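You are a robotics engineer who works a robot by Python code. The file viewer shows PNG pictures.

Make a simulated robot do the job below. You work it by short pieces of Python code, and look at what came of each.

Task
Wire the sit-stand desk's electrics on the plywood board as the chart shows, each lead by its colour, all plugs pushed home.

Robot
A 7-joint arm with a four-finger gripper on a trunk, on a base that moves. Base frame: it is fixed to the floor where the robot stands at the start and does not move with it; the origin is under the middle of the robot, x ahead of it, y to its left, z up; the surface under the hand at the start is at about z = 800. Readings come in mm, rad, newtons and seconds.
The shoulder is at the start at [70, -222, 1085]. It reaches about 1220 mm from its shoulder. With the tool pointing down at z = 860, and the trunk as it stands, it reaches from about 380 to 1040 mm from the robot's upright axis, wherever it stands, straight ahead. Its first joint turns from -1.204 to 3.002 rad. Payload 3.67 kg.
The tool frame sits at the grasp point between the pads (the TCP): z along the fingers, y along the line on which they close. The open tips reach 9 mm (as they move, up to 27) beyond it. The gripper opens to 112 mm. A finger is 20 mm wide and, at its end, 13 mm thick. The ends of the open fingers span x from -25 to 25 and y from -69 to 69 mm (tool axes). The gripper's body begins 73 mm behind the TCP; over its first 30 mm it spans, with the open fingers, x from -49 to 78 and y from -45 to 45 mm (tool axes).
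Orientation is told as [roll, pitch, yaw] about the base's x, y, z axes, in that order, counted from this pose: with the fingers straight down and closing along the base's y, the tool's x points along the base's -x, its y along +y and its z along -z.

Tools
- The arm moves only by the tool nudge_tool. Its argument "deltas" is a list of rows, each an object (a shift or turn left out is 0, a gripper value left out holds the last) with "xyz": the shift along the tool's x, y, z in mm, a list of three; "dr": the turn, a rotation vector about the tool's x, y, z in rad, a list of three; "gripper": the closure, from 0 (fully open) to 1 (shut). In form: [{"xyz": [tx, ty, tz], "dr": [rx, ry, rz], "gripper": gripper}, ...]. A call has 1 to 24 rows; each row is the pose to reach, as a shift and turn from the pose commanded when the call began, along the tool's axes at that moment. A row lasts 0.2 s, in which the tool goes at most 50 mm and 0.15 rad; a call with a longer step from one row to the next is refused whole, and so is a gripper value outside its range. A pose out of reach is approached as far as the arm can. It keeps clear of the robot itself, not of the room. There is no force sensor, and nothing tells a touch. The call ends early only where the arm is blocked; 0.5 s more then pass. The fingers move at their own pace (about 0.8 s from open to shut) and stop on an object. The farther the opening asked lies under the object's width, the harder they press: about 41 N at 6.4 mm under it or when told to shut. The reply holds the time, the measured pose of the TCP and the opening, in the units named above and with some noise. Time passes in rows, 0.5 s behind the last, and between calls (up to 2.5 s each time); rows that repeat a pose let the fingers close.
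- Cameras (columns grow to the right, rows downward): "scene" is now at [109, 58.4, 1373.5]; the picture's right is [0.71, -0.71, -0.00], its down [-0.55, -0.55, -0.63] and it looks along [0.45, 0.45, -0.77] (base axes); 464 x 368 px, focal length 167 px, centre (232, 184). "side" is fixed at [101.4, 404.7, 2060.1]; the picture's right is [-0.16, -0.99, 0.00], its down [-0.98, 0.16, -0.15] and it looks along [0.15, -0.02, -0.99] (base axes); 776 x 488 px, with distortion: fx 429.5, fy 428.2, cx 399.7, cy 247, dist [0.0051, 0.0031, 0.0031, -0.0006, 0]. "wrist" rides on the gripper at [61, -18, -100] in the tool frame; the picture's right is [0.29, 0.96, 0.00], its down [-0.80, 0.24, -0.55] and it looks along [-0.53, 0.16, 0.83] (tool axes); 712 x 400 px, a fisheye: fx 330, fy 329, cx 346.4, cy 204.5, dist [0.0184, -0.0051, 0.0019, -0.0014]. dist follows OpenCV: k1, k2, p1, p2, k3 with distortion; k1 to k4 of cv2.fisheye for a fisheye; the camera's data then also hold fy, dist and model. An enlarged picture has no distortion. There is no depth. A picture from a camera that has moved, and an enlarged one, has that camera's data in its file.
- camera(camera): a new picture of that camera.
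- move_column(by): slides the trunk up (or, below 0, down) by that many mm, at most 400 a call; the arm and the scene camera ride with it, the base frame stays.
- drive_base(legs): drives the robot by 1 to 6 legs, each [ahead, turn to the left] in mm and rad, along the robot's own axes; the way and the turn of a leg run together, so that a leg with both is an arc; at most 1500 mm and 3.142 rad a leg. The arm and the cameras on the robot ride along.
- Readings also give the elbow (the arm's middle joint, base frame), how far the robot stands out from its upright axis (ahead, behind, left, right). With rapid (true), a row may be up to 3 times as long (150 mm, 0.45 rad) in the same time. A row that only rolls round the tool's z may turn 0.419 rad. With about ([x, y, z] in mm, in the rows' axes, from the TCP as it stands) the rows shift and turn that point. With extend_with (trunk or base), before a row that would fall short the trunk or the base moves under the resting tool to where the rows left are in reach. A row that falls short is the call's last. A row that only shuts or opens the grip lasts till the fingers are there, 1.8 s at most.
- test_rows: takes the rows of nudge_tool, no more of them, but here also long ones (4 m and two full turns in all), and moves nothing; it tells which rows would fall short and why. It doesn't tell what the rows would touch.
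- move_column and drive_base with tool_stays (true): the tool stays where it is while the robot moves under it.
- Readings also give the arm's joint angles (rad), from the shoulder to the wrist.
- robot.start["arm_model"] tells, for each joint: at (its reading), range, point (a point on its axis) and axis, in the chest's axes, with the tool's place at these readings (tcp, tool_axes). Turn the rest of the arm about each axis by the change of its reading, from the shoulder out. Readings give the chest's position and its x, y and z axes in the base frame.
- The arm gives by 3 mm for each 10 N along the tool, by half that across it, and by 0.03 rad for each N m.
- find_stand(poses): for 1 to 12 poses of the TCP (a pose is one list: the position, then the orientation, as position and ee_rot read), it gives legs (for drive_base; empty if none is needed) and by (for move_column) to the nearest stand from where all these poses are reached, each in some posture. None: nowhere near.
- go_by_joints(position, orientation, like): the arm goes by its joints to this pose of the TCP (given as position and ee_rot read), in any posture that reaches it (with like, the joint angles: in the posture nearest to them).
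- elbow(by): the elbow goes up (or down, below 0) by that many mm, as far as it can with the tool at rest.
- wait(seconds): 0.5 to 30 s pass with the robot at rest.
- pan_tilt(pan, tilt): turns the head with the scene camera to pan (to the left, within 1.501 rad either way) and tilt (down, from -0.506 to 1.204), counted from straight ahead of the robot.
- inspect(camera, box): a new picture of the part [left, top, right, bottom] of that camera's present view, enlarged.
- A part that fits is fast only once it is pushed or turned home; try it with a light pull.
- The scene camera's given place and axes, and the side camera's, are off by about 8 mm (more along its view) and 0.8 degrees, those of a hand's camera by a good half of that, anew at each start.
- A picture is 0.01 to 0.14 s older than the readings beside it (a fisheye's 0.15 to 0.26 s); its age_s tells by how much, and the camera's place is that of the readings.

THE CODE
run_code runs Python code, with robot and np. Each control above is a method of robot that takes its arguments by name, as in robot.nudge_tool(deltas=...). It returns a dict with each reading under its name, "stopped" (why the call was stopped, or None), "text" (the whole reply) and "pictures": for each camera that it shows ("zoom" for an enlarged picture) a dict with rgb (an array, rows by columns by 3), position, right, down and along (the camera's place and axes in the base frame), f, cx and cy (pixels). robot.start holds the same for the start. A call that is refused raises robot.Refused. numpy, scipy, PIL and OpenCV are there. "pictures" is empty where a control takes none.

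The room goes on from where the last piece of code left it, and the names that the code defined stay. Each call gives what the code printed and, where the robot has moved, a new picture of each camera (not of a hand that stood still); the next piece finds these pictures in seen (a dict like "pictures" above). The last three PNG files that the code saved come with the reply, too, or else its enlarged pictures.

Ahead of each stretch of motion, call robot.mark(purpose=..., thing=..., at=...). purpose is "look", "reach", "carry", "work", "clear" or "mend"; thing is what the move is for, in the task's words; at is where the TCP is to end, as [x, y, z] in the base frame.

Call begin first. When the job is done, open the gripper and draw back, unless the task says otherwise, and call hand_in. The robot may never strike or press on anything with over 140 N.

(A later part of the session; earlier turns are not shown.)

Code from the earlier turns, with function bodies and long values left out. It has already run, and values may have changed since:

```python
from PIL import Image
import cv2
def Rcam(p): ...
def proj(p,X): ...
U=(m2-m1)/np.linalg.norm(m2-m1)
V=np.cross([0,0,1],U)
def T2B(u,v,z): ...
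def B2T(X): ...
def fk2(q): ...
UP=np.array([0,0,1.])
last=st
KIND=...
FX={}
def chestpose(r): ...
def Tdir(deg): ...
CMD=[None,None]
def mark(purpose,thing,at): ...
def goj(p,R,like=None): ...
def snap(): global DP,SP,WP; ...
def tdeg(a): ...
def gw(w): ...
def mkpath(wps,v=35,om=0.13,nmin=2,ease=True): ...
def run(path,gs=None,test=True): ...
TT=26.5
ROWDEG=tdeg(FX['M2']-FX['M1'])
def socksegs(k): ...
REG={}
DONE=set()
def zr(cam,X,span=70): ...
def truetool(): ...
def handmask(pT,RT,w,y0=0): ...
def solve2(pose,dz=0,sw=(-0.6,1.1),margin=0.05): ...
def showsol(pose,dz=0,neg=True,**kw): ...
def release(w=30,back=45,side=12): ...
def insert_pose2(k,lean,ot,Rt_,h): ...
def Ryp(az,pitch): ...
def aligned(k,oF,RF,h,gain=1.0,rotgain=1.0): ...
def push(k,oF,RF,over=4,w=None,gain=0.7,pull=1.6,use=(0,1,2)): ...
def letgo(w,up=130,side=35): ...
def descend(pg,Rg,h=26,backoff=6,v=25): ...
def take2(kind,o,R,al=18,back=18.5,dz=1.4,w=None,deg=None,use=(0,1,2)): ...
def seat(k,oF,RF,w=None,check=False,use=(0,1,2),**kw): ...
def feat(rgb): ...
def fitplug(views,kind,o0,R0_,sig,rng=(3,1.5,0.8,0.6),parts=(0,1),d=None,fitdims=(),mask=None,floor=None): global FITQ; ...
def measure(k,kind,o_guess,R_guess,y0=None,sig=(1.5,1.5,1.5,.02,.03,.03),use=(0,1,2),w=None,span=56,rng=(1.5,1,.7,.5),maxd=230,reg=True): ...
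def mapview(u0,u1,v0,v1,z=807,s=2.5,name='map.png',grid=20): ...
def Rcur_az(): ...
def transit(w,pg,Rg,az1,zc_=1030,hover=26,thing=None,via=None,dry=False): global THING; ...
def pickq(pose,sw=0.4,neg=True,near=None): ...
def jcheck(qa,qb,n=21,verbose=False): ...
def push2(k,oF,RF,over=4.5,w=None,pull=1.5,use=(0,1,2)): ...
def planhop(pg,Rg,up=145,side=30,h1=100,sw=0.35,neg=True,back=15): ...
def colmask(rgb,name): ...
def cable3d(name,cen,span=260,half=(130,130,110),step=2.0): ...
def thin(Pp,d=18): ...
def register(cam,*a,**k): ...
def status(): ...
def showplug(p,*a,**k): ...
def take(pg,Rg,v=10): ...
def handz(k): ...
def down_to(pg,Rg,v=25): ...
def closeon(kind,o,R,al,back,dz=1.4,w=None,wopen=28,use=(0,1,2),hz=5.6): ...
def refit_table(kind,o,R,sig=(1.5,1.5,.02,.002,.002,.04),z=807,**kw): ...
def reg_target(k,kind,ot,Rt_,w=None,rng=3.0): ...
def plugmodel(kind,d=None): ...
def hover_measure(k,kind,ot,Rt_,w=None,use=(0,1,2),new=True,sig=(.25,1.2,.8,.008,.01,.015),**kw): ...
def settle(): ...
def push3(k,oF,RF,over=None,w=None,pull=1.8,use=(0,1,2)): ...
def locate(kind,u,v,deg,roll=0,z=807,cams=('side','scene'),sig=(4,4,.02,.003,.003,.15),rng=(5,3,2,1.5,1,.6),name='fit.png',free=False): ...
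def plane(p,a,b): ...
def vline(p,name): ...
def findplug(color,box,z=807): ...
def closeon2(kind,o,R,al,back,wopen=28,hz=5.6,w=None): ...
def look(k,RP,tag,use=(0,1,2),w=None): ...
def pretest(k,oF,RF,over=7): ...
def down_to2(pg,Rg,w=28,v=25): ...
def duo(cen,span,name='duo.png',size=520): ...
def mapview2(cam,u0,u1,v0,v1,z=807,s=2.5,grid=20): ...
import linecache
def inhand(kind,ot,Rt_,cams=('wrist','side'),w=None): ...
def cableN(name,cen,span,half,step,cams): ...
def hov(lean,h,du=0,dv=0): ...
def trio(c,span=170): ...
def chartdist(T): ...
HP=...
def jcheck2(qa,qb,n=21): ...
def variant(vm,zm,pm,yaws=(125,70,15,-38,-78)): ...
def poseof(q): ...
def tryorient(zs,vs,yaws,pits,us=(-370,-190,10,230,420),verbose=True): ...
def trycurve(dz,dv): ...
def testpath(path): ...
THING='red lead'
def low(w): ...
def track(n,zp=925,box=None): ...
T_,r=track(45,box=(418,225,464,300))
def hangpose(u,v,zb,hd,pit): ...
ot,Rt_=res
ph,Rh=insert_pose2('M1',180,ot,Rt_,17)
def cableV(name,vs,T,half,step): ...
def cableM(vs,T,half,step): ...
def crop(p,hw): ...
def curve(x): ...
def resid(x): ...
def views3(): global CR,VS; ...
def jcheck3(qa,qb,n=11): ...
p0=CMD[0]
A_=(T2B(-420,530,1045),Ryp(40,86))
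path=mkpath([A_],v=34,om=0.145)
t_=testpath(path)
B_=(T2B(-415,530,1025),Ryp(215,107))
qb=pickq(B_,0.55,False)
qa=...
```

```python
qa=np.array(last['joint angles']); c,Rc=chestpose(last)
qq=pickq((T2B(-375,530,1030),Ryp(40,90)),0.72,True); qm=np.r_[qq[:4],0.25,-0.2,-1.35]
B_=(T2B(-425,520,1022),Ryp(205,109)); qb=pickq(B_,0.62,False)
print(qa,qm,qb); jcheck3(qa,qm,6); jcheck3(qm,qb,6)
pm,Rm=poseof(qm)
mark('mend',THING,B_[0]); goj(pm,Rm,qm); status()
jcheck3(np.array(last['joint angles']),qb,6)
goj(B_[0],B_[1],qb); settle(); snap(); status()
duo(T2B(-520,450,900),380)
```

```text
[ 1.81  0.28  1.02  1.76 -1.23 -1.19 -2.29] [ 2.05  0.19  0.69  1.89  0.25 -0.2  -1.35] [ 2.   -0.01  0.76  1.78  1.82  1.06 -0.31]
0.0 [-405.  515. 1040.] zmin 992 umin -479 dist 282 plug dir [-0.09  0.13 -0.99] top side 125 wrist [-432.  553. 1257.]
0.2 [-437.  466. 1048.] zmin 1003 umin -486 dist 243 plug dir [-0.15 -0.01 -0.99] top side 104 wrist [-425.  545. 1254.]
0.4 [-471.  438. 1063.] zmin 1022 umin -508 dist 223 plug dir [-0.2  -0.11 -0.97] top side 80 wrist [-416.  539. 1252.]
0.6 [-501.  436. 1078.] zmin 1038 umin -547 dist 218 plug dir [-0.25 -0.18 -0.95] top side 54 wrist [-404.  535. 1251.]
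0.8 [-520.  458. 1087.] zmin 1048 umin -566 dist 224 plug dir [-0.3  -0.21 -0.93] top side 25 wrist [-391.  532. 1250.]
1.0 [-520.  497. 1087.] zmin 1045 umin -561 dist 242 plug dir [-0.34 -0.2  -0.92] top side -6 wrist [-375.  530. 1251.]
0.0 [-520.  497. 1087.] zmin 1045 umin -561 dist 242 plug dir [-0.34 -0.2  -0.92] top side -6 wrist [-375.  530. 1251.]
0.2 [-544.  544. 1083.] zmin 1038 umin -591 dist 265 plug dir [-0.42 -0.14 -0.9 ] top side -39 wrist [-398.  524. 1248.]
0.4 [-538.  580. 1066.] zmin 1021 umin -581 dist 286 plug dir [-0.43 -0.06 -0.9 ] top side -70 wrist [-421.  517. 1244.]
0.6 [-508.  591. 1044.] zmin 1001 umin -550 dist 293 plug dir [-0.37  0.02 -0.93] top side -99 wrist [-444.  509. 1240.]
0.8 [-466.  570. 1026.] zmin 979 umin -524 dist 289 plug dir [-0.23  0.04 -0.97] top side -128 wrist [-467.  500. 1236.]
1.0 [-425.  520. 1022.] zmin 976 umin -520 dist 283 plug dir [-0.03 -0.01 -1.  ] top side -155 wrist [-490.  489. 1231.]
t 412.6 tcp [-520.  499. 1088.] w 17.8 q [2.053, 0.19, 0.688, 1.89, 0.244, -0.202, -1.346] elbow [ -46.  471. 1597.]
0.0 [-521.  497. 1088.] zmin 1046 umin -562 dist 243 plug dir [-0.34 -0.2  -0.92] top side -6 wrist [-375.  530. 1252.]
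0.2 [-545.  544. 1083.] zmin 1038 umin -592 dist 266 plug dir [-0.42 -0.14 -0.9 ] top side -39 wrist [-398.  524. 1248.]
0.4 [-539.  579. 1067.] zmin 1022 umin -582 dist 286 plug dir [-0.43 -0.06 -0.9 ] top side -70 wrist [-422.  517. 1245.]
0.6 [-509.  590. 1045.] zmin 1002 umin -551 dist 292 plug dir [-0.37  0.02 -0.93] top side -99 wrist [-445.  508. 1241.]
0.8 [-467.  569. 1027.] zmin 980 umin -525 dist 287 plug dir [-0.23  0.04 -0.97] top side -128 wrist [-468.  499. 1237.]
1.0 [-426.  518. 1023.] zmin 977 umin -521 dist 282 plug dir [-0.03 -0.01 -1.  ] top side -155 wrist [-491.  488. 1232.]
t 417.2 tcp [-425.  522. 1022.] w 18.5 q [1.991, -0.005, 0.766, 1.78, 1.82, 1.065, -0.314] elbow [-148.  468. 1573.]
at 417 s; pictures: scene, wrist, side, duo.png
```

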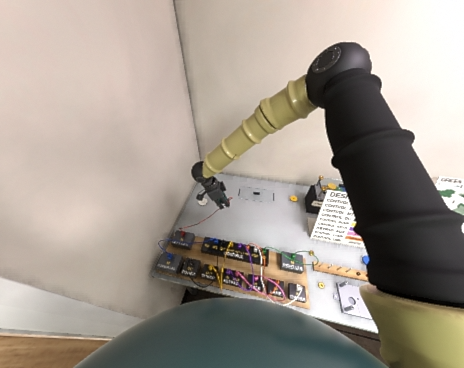

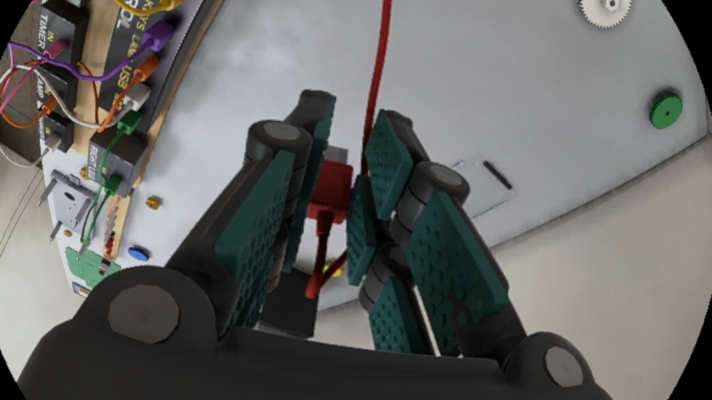

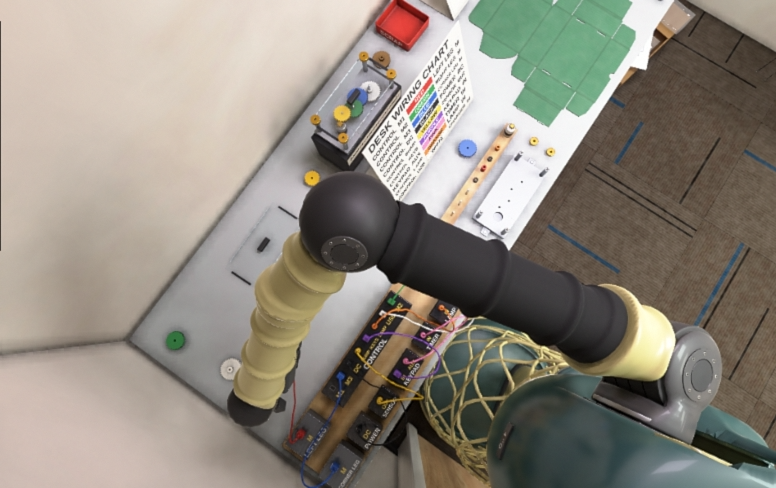

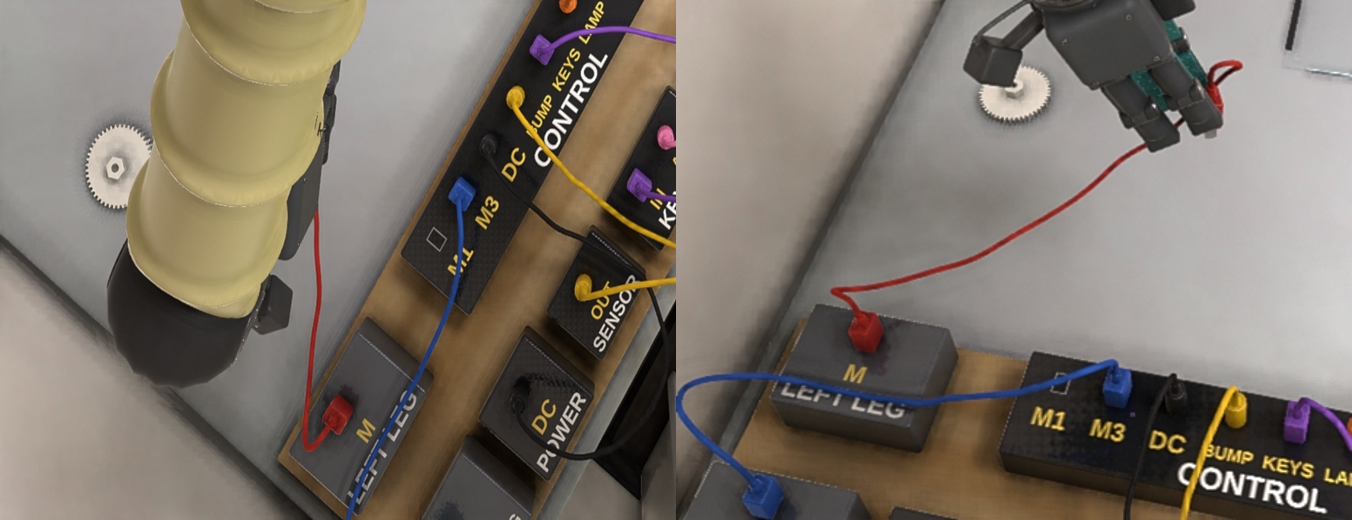

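```python
ph,Rh=insert_pose2('M1',180,ot,Rt_,17)
wps=[(T2B(-462,495,960),Ryp(194,110)),(ph+V*58+UP*14+U*10,Ryp(184,111)),(ph+V*20+UP*5+U*3,Rh),(ph-V*0.5+U*0.4,Rh)]
path=mkpath(wps,v=26,om=0.1); t_=testpath(path+[(ph-UP*26,Rh)]); print(len(path),t_); assert t_.startswith('every')
mark('carry',THING,ph); run(path); settle(); snap()
oF,RF=hover_measure('M1','M',ot,Rt_)
trio(FX['M1']+UP*15,130)
```

```text
11 every row is in reach
t 420.4 tcp [-501.  391.  898.] w 18.5 q [1.758, -0.211, 0.782, 1.669, 1.862, 1.093, 0.248] elbow [-259.  463. 1457.]
target outline: points 26 offset [ 1.27 -1.11] sockets 0
nominal [-0.25  0.32 17.05]
face [ 0.74  0.05 16.23] tip [0.81 0.07 4.73] lean deg(u,v) [0.36 0.09] yaw 180.1 in tool [-14.34  -0.27  41.38] true-cmd [-0.69  0.76  0.01]
at 420 s; pictures: scene, wrist, side, fit.png, ov.png
```

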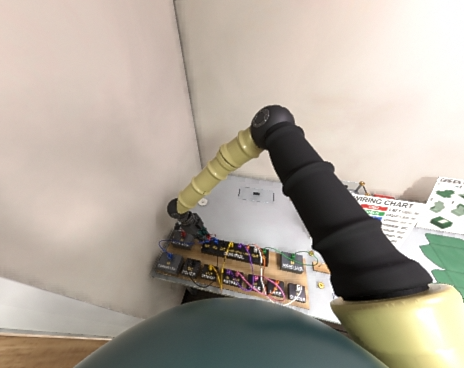

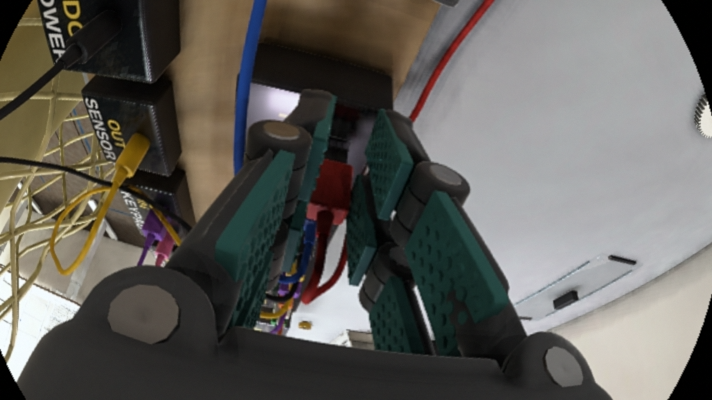

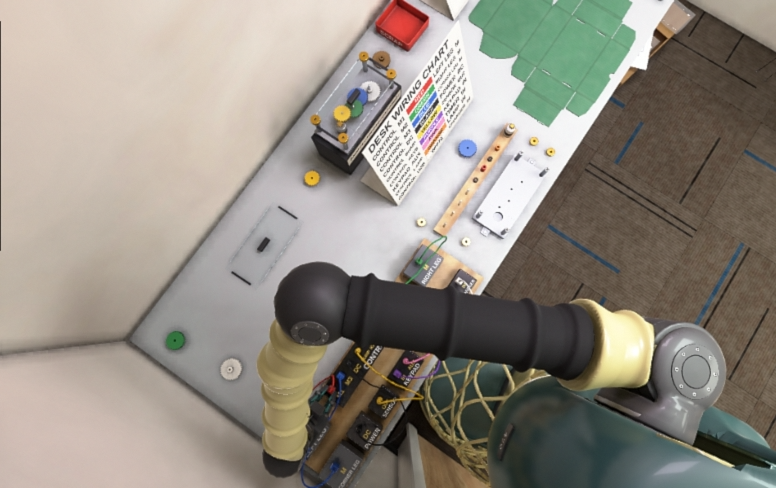

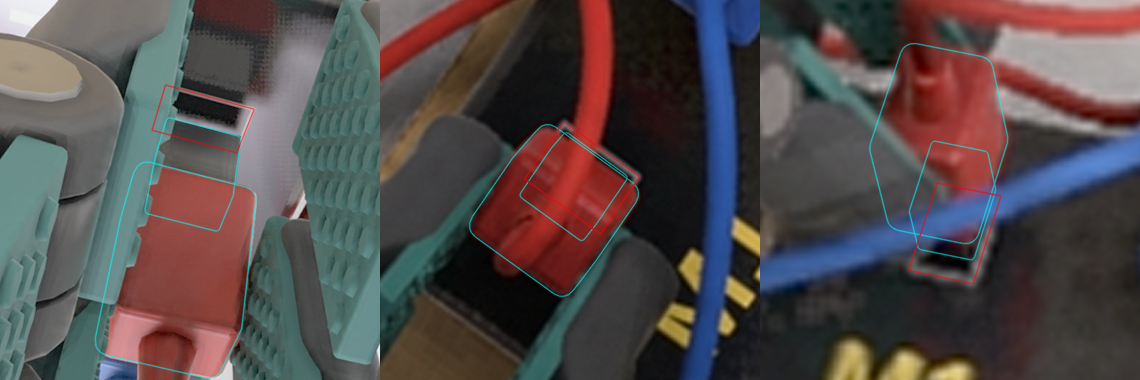

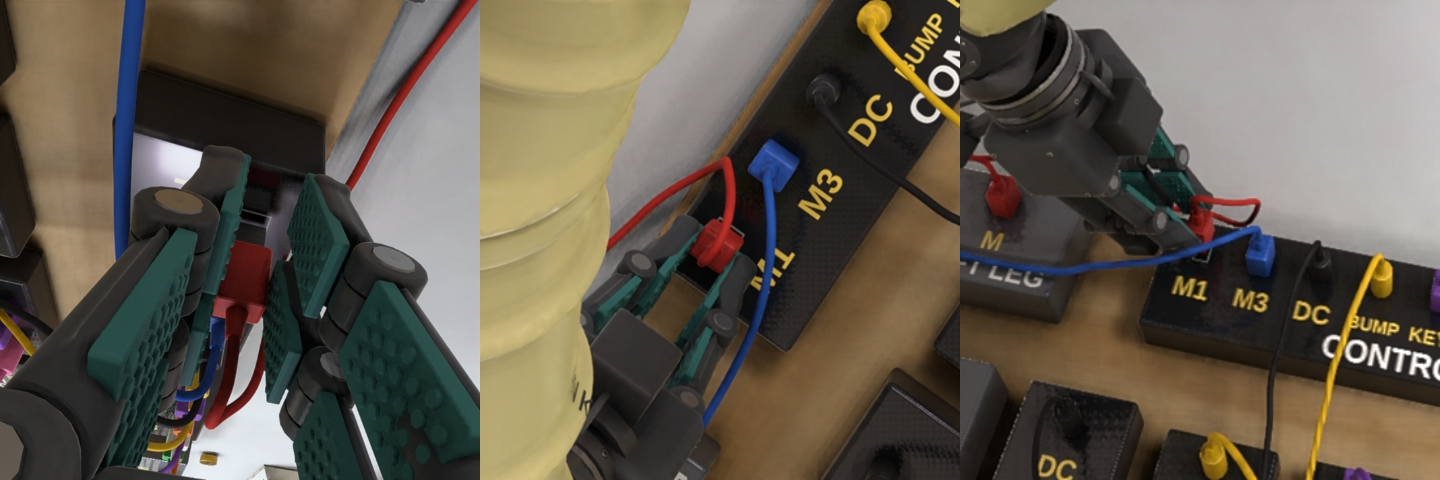

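```python
r_=pretest('M1',oF,RF,8); print(r_); assert r_.startswith('every')
oS,RS=push3('M1',oF,RF); status()
```

```text
every row is in reach
pushed 7: hand held back by 5.3 face by hand -1.5 sockets 0 w 18.5 t 422.0
face [ 0.12  0.   -0.  ] tip [  0.36   0.01 -11.5 ] lean deg(u,v) [1.18 0.04] yaw 180.2 in tool [-14.73   0.02  39.96] true-cmd [-0.77  0.32  5.32]
pulled: hand held back by -1.4 face by hand -0.1 sockets 0 w 17.9 t 422.7
face [0.24 0.03 0.17] tip [  0.33   0.03 -11.33] lean deg(u,v) [ 0.44 -0.01] yaw 180.2 in tool [-14.64   0.48  41.17] true-cmd [-0.47 -0.03 -1.39]
t 422.7 tcp [-502.  393.  880.] w 17.9 q [1.735, -0.215, 0.77, 1.655, 1.845, 1.073, 0.253] elbow [-263.  464. 1445.]
at 423 s; pictures: scene, wrist, side, fit.png
```

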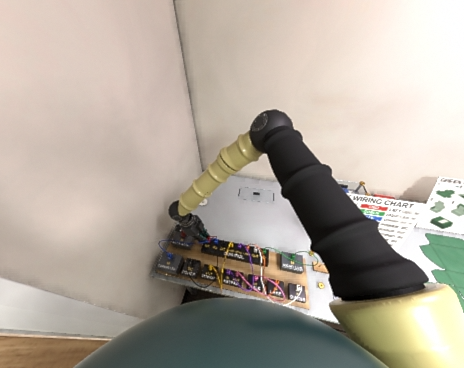

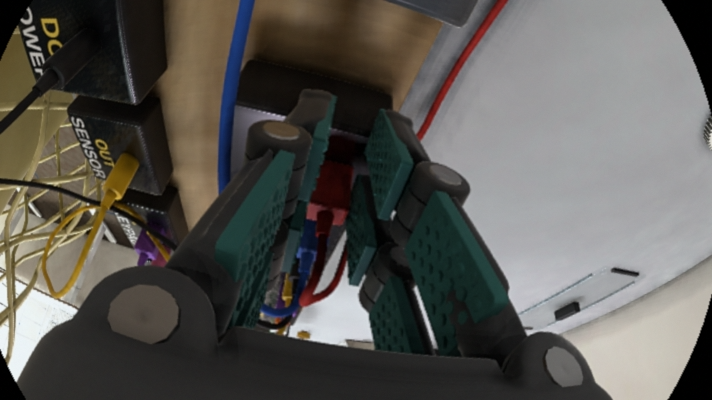

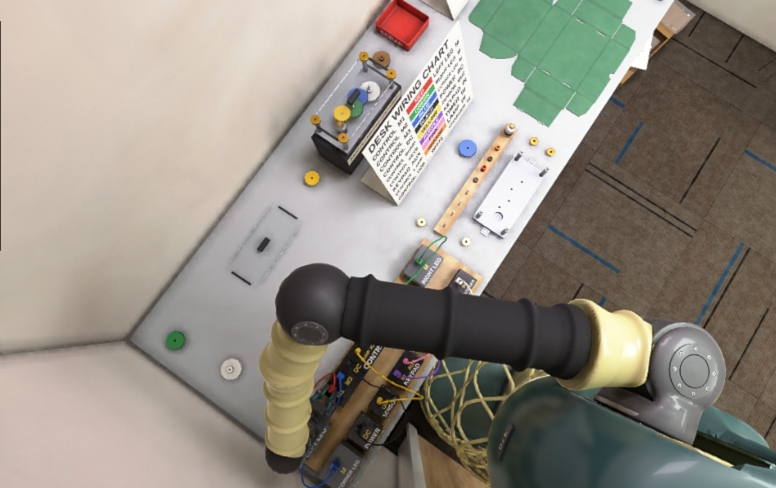

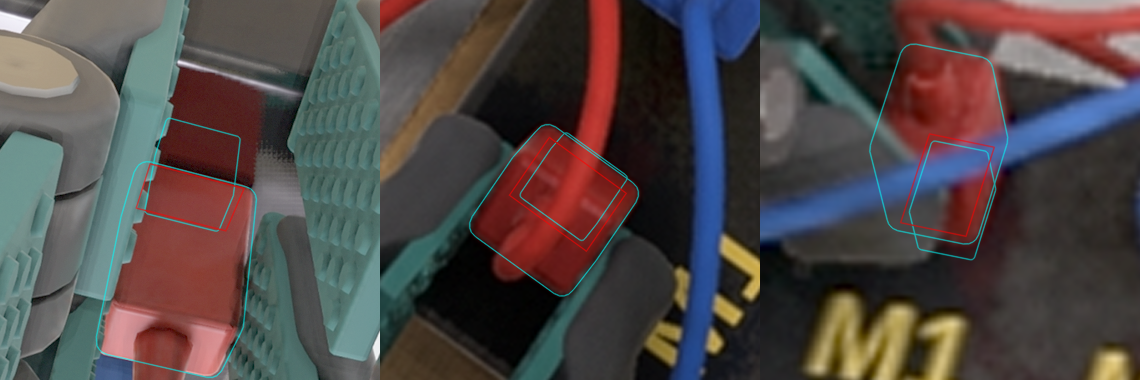

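```python
DONE.add('M1')
p0=CMD[0]-UP*1.2; R0c=CMD[1].copy(); h=Tdir(180)
pe=T2B(-440,545,1120); Re=Ryp(160,100)
wps=[(p0+UP*32+h*14,R0c),(p0+UP*115+h*16+V*6,R0c),(T2B(-490,460,1075),Ryp(172,106)),(pe,Re)]
c_=list(CMD); CMD[0]=p0; path=mkpath(wps,v=36,om=0.13); CMD[0]=c_[0]
path=[(p0,R0c)]+path; gs=[gw(27)]+[None]*(len(path)-1)
k=next(i for i,(p,R) in enumerate(path) if p[2]>1020); gs[k]=0.0
t_=testpath(path); print(len(path),k,t_); assert t_.startswith('every')
mark('clear',THING,pe); run(path,gs); settle(); snap(); status()
for c_ in('side','scene'): register(c_,T2B(-350,330,850),maxd=500)
a1=zr('scene',T2B(-500,330,860),330); a2=zr('scene',T2B(-190,330,860),330)
Image.fromarray(np.hstack([cv2.resize(x['rgb'],None,fx=1.6,fy=1.6,interpolation=cv2.INTER_CUBIC) for x in(a1,a2)])).save('ov.png')
```

```text
13 6 every row is in reach
t 426.4 tcp [-441.  545. 1119.] w 112.0 q [2.009, 0.155, 0.929, 1.702, 2.047, 1.171, 0.201] elbow [ -72.  475. 1584.]
at 426 s; pictures: scene, wrist, side, ov.png
```

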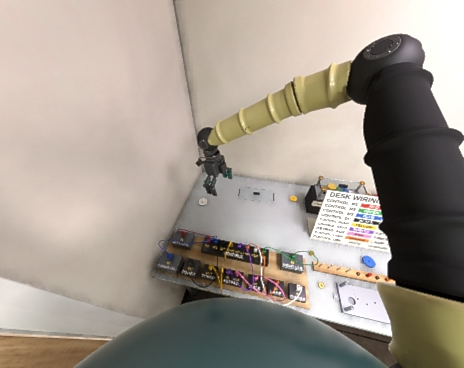

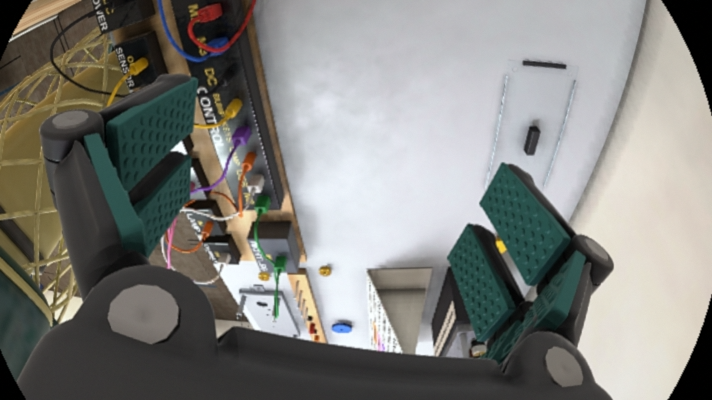

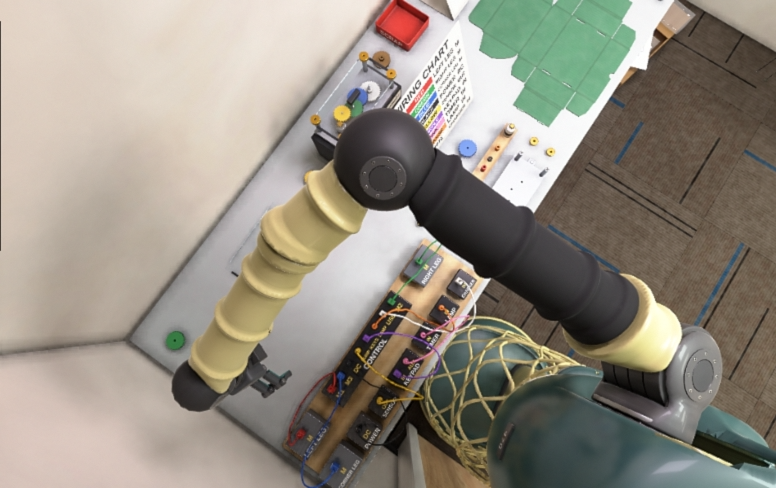

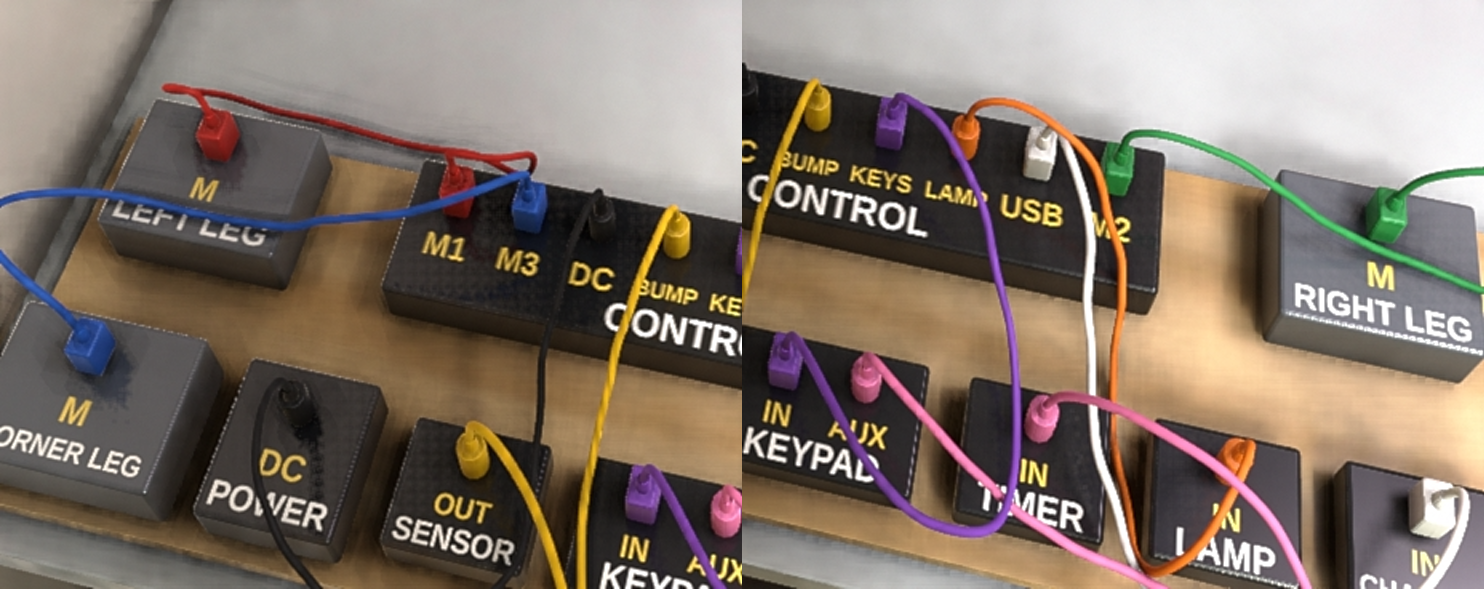

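```python
tiles=[]
for k in FX:
    kind=KIND[k]; n=Tdir(ROWDEG); Rp=np.c_[-UP,np.cross(n,-UP),n]
    for c_ in('side','scene'): register(c_,FX[k],maxd=260,minfrac=0.8)
    vs=[zr(c_,FX[k]+UP*12,70) for c_ in('side','scene')]
    o,R,dd,x=fitplug(vs,kind,FX[k]+UP*1.0,Rp,[2.5,.15,.15,.003,.004,.004],rng=(2.5,1.5,1,.6),parts=(0,),floor=FX[k][2])
    print(k,kind,'face over socket',round(float((o-FX[k])[2]),1))
    t=showplug(vs[1],kind,FX[k],Rp,span=56,cen=FX[k]+UP*12,size=160); t=np.ascontiguousarray(t); cv2.putText(t,k,(4,16),0,0.55,(255,255,255),2); tiles.append(t)
while len(tiles)%9: tiles.append(np.zeros_like(tiles[0]))
Image.fromarray(np.vstack([np.hstack(tiles[i:i+9]) for i in range(0,len(tiles),9)])).save('tiles.png')
Image.fromarray(np.hstack([robot.start['pictures']['side']['rgb'],robot.camera(camera='side')['pictures']['side']['rgb']])).save('cmp.png')
r=robot.inspect(camera='scene',box=[300,178,400,256]); Image.fromarray(cv2.resize(r['pictures']['zoom']['rgb'],None,fx=1.6,fy=1.6)).save('chart.png')
```

```text
M1 M face over socket -0.2
M3 M face over socket -0.4
DC D face over socket 1.3
BUMP J face over socket -0.2
KEYS U face over socket -0.1
LAMP D face over socket 0.9
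USB U face over socket -0.6
M2 M face over socket -0.6
LL M face over socket -0.5
RL M face over socket 0.2
CL M face over socket 3.1
PW D face over socket -2.9
SE J face over socket -1.6
KI U face over socket -0.1
KA J face over socket -0.1
TI J face over socket -0.3
LI D face over socket 2.2
CH U face over socket -0.3
Traceback (most recent call last):
  File "code185", line 3, in <module>
    kind=KIND[k]; n=Tdir(ROWDEG); Rp=np.c_[-UP,np.cross(n,-UP),n]
         ~~~~^^^
KeyError: 'padm0'
at 426 s; pictures: 4721_zoom.png, 4722_zoom.png, 4723_zoom.png
```

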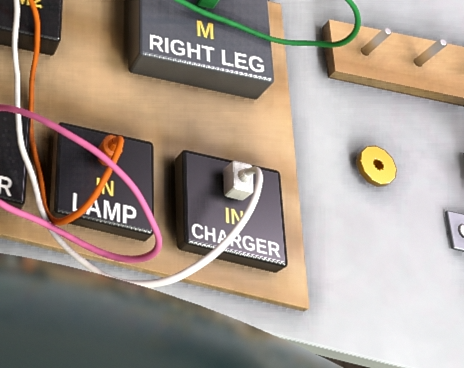

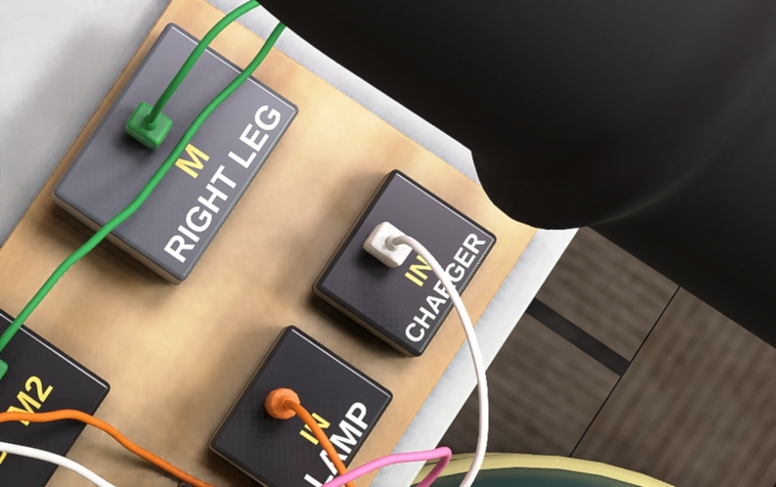

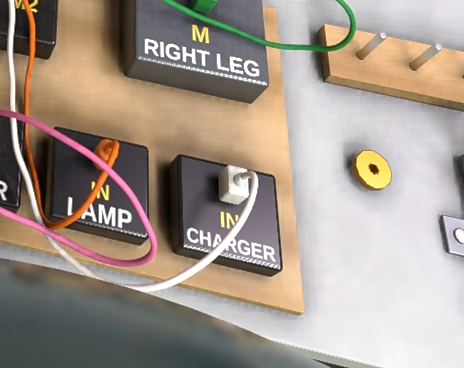

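```python
def big(k,cam,span=60,size=330,ov=False):
    p=zr(cam,FX[k]+UP*10,70); q=proj(p,(FX[k]+UP*10)[None])[0]; sc=p['f']/((FX[k]-p['position'])@Rcam(p)[:,2]); kk=size/(span*sc)
    A=np.array([[kk,0,size/2-kk*q[0]],[0,kk,size/2-kk*q[1]]])
    im=cv2.warpAffine(np.clip((p['rgb']/255.)**0.75*255,0,255).astype(np.uint8),A,(size,size),flags=cv2.INTER_CUBIC); cv2.putText(im,k,(4,18),0,0.6,(255,255,255),2); return im
ks=['CL','LL','RL','LI','PW']
Image.fromarray(np.vstack([np.hstack([big(k,c_,size=290) for k in ks]) for c_ in('scene','side')])).save('ov.png')
Image.fromarray(np.vstack([np.hstack(tiles[i:i+9]) for i in (0,9)])).save('tiles.png')
```

```text
at 426 s; pictures: ov.png, tiles.png
```

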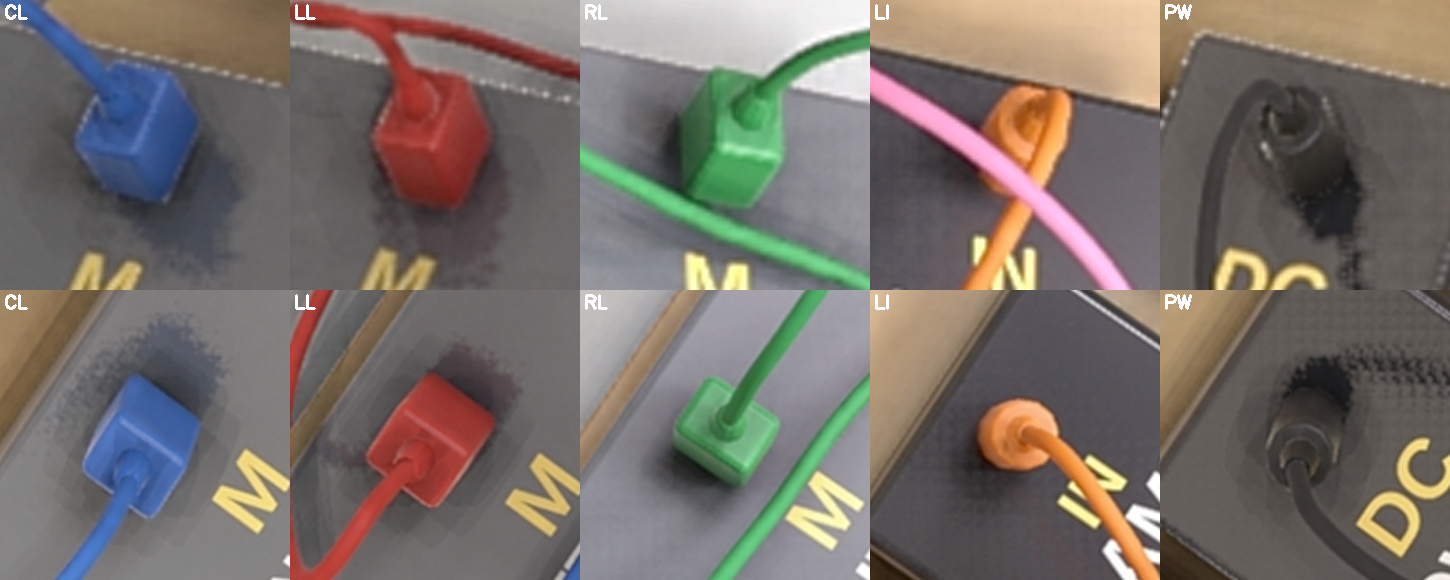

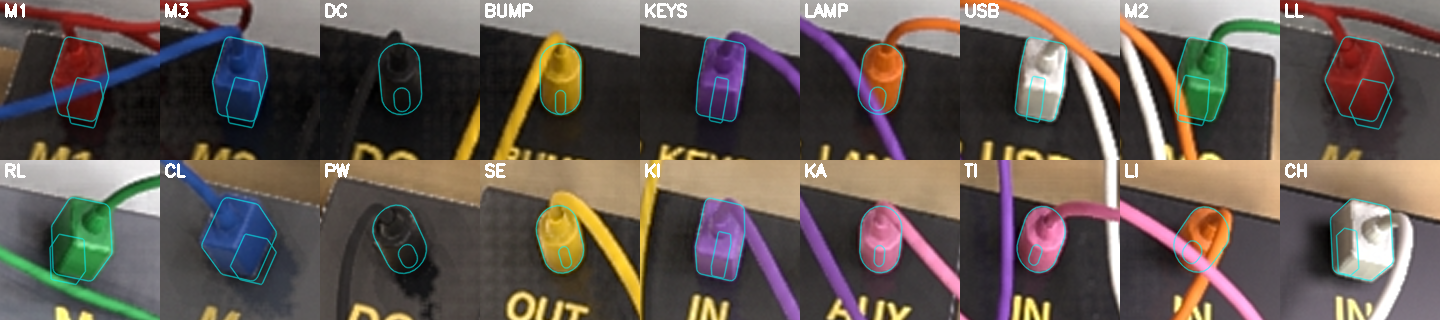

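```python
register('wrist',T2B(-350,390,850),maxd=300)
ks=['M1','M3','DC','BUMP','KEYS','LAMP','USB','M2','RL','PW','SE','LI','CH','TI','KA','KI','LL','CL']
tl=[]
for k in ks:
    try: tl.append(big(k,'wrist',span=56,size=240))
    except Exception as e: 
        z=np.zeros((240,240,3),np.uint8); cv2.putText(z,k+' n/a',(4,18),0,0.6,(255,255,255),2); tl.append(z)
Image.fromarray(np.vstack([np.hstack(tl[i:i+6]) for i in (0,6,12)])).save('ov.png')
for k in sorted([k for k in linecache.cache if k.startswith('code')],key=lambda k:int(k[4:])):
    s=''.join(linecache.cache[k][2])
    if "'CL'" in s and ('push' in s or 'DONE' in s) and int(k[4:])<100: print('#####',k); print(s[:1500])
```

```text
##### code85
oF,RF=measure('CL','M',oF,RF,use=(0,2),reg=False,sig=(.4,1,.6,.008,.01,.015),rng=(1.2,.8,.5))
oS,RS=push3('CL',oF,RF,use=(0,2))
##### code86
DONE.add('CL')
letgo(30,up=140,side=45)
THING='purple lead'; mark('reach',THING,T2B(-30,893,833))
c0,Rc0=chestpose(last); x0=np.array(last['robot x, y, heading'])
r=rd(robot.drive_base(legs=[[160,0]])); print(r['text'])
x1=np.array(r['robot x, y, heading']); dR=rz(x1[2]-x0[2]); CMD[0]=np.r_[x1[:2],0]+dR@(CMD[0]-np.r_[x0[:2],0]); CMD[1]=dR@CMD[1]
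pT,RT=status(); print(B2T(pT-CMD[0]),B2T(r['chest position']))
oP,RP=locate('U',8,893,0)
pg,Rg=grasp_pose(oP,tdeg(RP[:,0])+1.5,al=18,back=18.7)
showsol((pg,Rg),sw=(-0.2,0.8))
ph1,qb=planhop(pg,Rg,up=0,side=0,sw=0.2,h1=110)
at 426 s; pictures: ov.png
```

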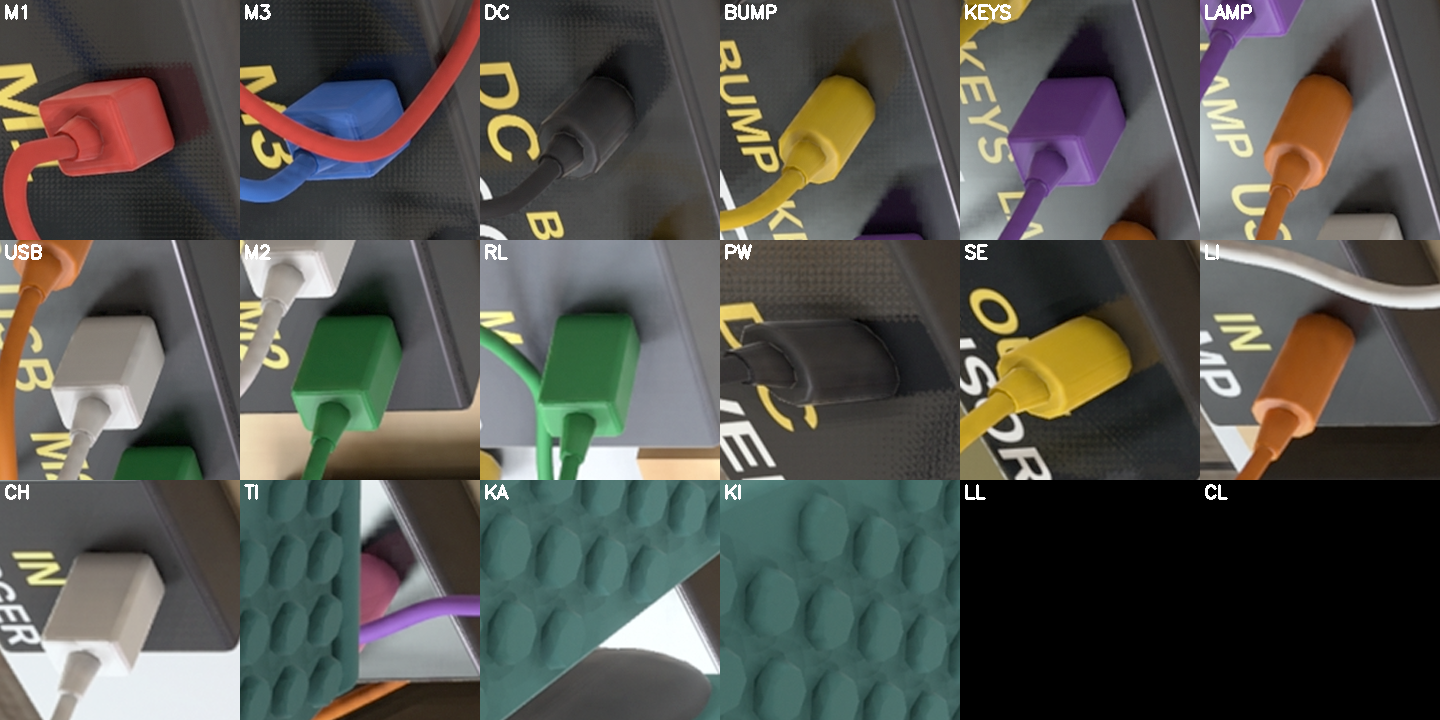

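```python
Rc_=Ryp(ROWDEG+180,82)
def clpose(hface,back=9): return FX['CL']+UP*(hface+back)-Rc_@np.array([15,0,TT]),Rc_
pg,Rg=clpose(3.3); print(B2T(pg),B2T(pg+Rg@[78,-18,-73]),B2T(pg+Rg@[-25,0,TT]),B2T(FX['CL']))
showsol((pg-UP*14,Rg),neg=False,sw=(0.3,1.4))
wps=[(T2B(-530,370,1070),Ryp(172,88)),(pg+UP*100+U*14,Rg),(pg+UP*36+U*2,Rg)]
path=mkpath(wps,v=36,om=0.13); print(len(path),testpath(path+[(pg,Rg),(pg-UP*18,Rg)]))
for c_ in('side','scene'): register(c_,FX['CL'],maxd=300)
G=cable3d('blue',T2B(-660,320,900),240,(60,75,55),2.0); print(thin(G,16))
```

```text
[-605.06  272.09  893.78] [-672.09  253.9   976.92] [-583.99  272.15  864.06] [-623.6   272.04  857.32]
    0.87 [ 1.75 -0.28  0.83  1.83  1.4   0.66  0.76] [-290.  447. 1446.]
    1.05 [ 1.64 -0.19  0.91  1.83  1.33  0.8   0.72] [-252.  469. 1398.]
    1.22 [ 1.53 -0.12  1.01  1.83  1.27  0.94  0.67] [-217.  482. 1345.]
    1.4 [ 1.41 -0.05  1.11  1.83  1.2   1.07  0.61] [-185.  484. 1288.]
14 every row is in reach
[[-708.  316.  852.]
 [-703.  313.  868.]
 [-697.  310.  884.]
 [-690.  308.  900.]
 [-683.  310.  913.]
 [-681.  327.  900.]
 [-676.  300.  927.]
 [-673.  337.  887.]
 [-669.  297.  940.]
 [-662.  343.  878.]
 [-662.  287.  933.]
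 [-663.  292.  947.]
 [-657.  343.  885.]
 [-652.  281.  938.]
 [-648.  348.  871.]
 [-641.  276.  931.]
 [-641.  348.  875.]
 [-638.  275.  938.]
 [-636.  274.  850.]
 [-635.  351.  865.]
 [-630.  272.  863.]
 [-627.  351.  867.]
 [-628.  273.  922.]
 [-624.  271.  878.]
 [-621.  271.  902.]
 [-624.  273.  851.]
 [-619.  274.  889.]
 [-620.  352.  860.]
 [-618.  273.  867.]
 [-612.  269.  897.]
 [-611.  352.  863.]
 [-610.  269.  916.]
 [-613.  270.  880.]
 [-608.  273.  891.]
 [-605.  352.  859.]
 [-604.  269.  907.]
 [-603.  268.  925.]]
at 426 s; pictures: scene, wrist, side, 4803_zoom.png, 4804_zoom.png, 4805_zoom.png
```

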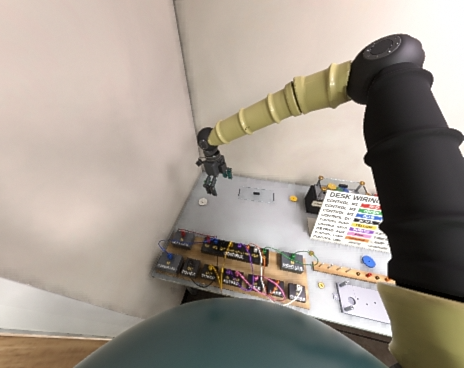

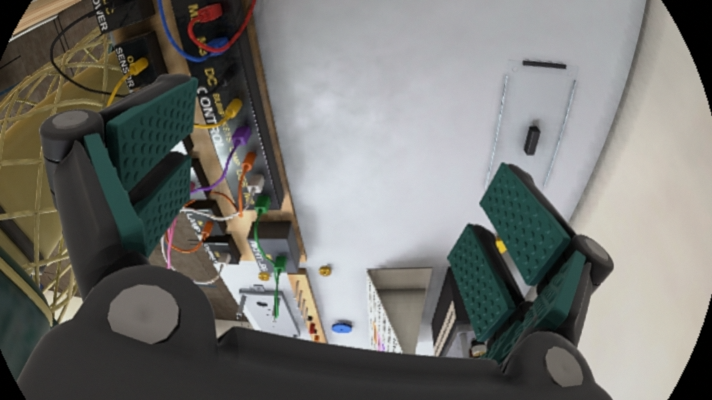

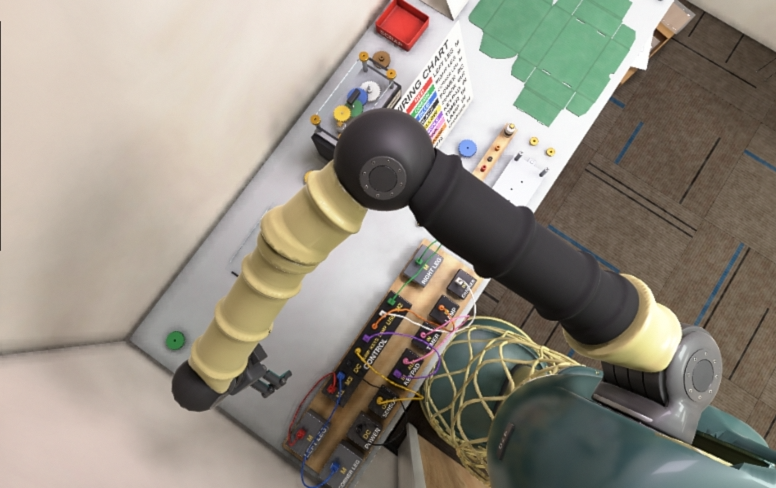

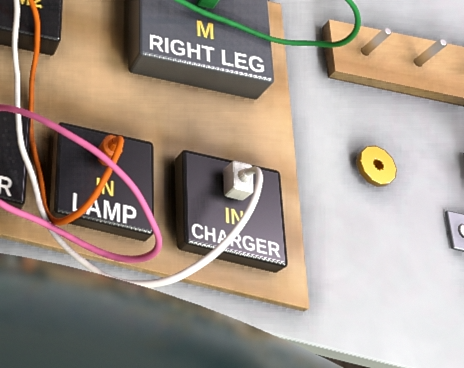

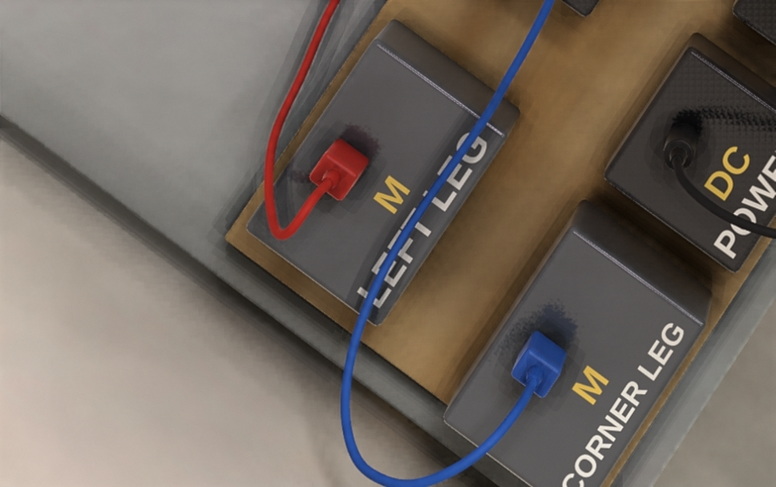

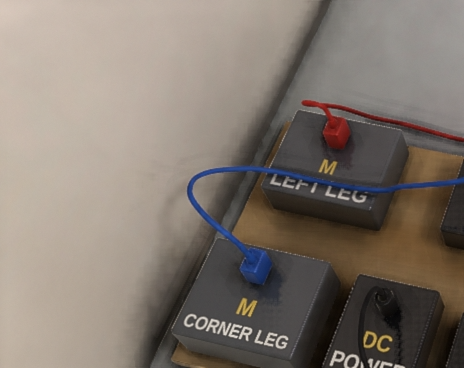

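```python
THING='blue lead'
mark('mend',THING,pg); run(path,[gw(32)]); settle(); snap(); status()
register('wrist',FX['CL'],maxd=60)
n=Tdir(ROWDEG+180); Rp=np.c_[-UP,np.cross(n,-UP),n]; pT,RT=truetool()
v=zr('wrist',FX['CL']+UP*12,60)
o3,R3,_,x=fitplug([v],'M',FX['CL']+UP*3,Rp,[2.5,.8,.4,.01,.01,.01],mask=handmask(pT,RT,32),rng=(2.5,1.5,1,.6),parts=(0,),floor=FX['CL'][2])
print(B2T(o3-FX['CL']),np.degrees(x[3:]),'true-cmd',B2T(pT-CMD[0]))
Image.fromarray(np.hstack([showplug(v,'M',o3,R3,span=50,cen=FX['CL']+UP*12,extra=socksegs('CL'),size=600),big('CL','wrist',span=44,size=600)])).save('ov.png')
```

```text
t 430.1 tcp [-604.  272.  930.] w 31.8 q [1.813, -0.237, 0.895, 1.899, 1.454, 0.7, 0.744] elbow [-274.  452. 1478.]
[0.84 0.02 5.87] [ 0.02 -0.73 -0.12] true-cmd [-0.09 -0.26  0.37]
at 430 s; pictures: scene, wrist, side, ov.png
```

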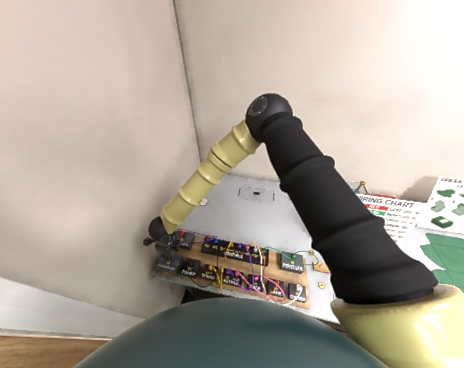

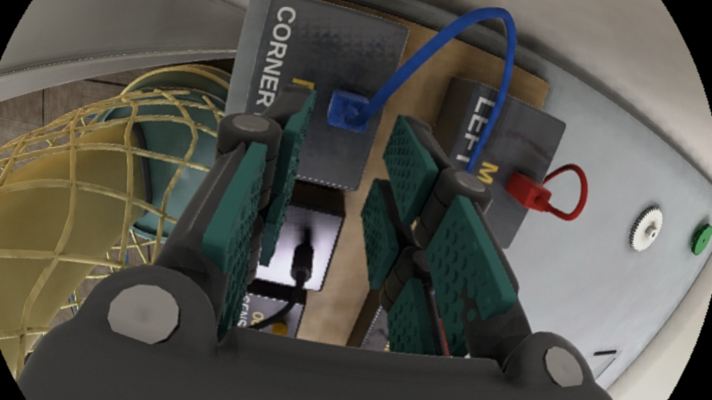

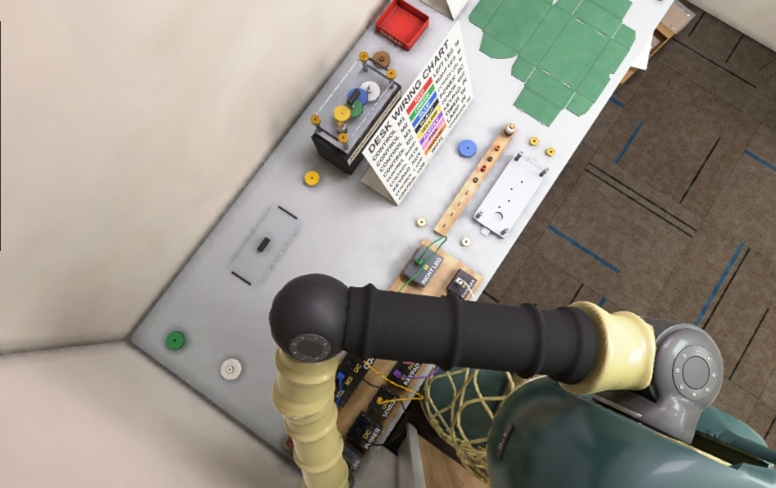

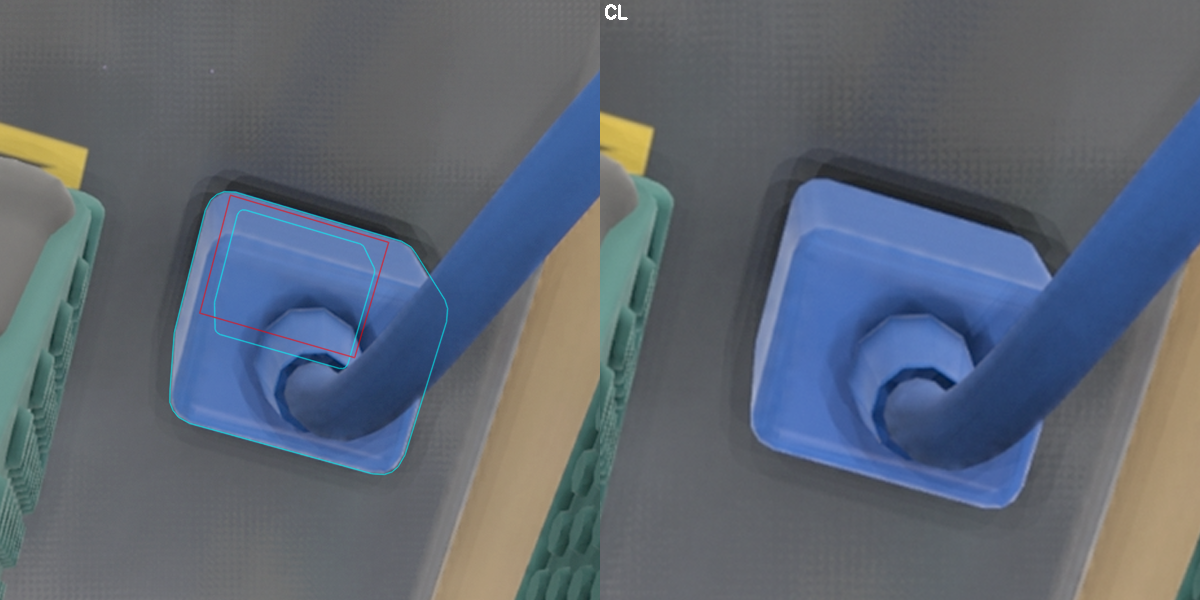

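```python
pg,Rg=clpose(3.3,11); pg=pg+V*0.2
def zmean(n=3):
    zs=[]
    pT,RT=truetool(); return pT
def plugintool():
    REG['wrist']=np.zeros(6); pT,RT=truetool(); return zr('wrist',pT+RT@np.array([15,0,TT-12]),56)
mark('mend',THING,pg)
run([(pg+UP*20,Rg),(pg+UP*6,Rg),(pg,Rg),(pg,Rg),(pg,Rg)],[None]*4+[1.0]); settle(); snap(); pT0,_=status(); im0=plugintool()['rgb']
assert 16.5<last['gripper_width']<19.5
mark('work',THING,pg-UP*13)
run([(pg-UP*d,Rg) for d in(4,8,11,13,13)],test=False); snap(); pT1,_=status(); im1=plugintool()['rgb']
print('hand went down',(pT0-pT1)[2].round(1),'held back',((pT1-CMD[0])[2]-(pT0-pg)[2]).round(1),'lateral',B2T(pT1-pT0)[:2])
Image.fromarray(np.hstack([im0,im1])).save('ov.png')
```

```text
t 432.1 tcp [-606.  272.  895.] w 18.0 q [1.709, -0.222, 0.89, 1.854, 1.379, 0.745, 0.74] elbow [-267.  461. 1433.]
t 433.2 tcp [-604.  272.  891.] w 18.0 q [1.7, -0.222, 0.885, 1.85, 1.356, 0.738, 0.752] elbow [-263.  463. 1428.]
hand went down 4.1 held back 8.9 lateral [1.87 0.19]
at 433 s; pictures: scene, wrist, side, ov.png
```

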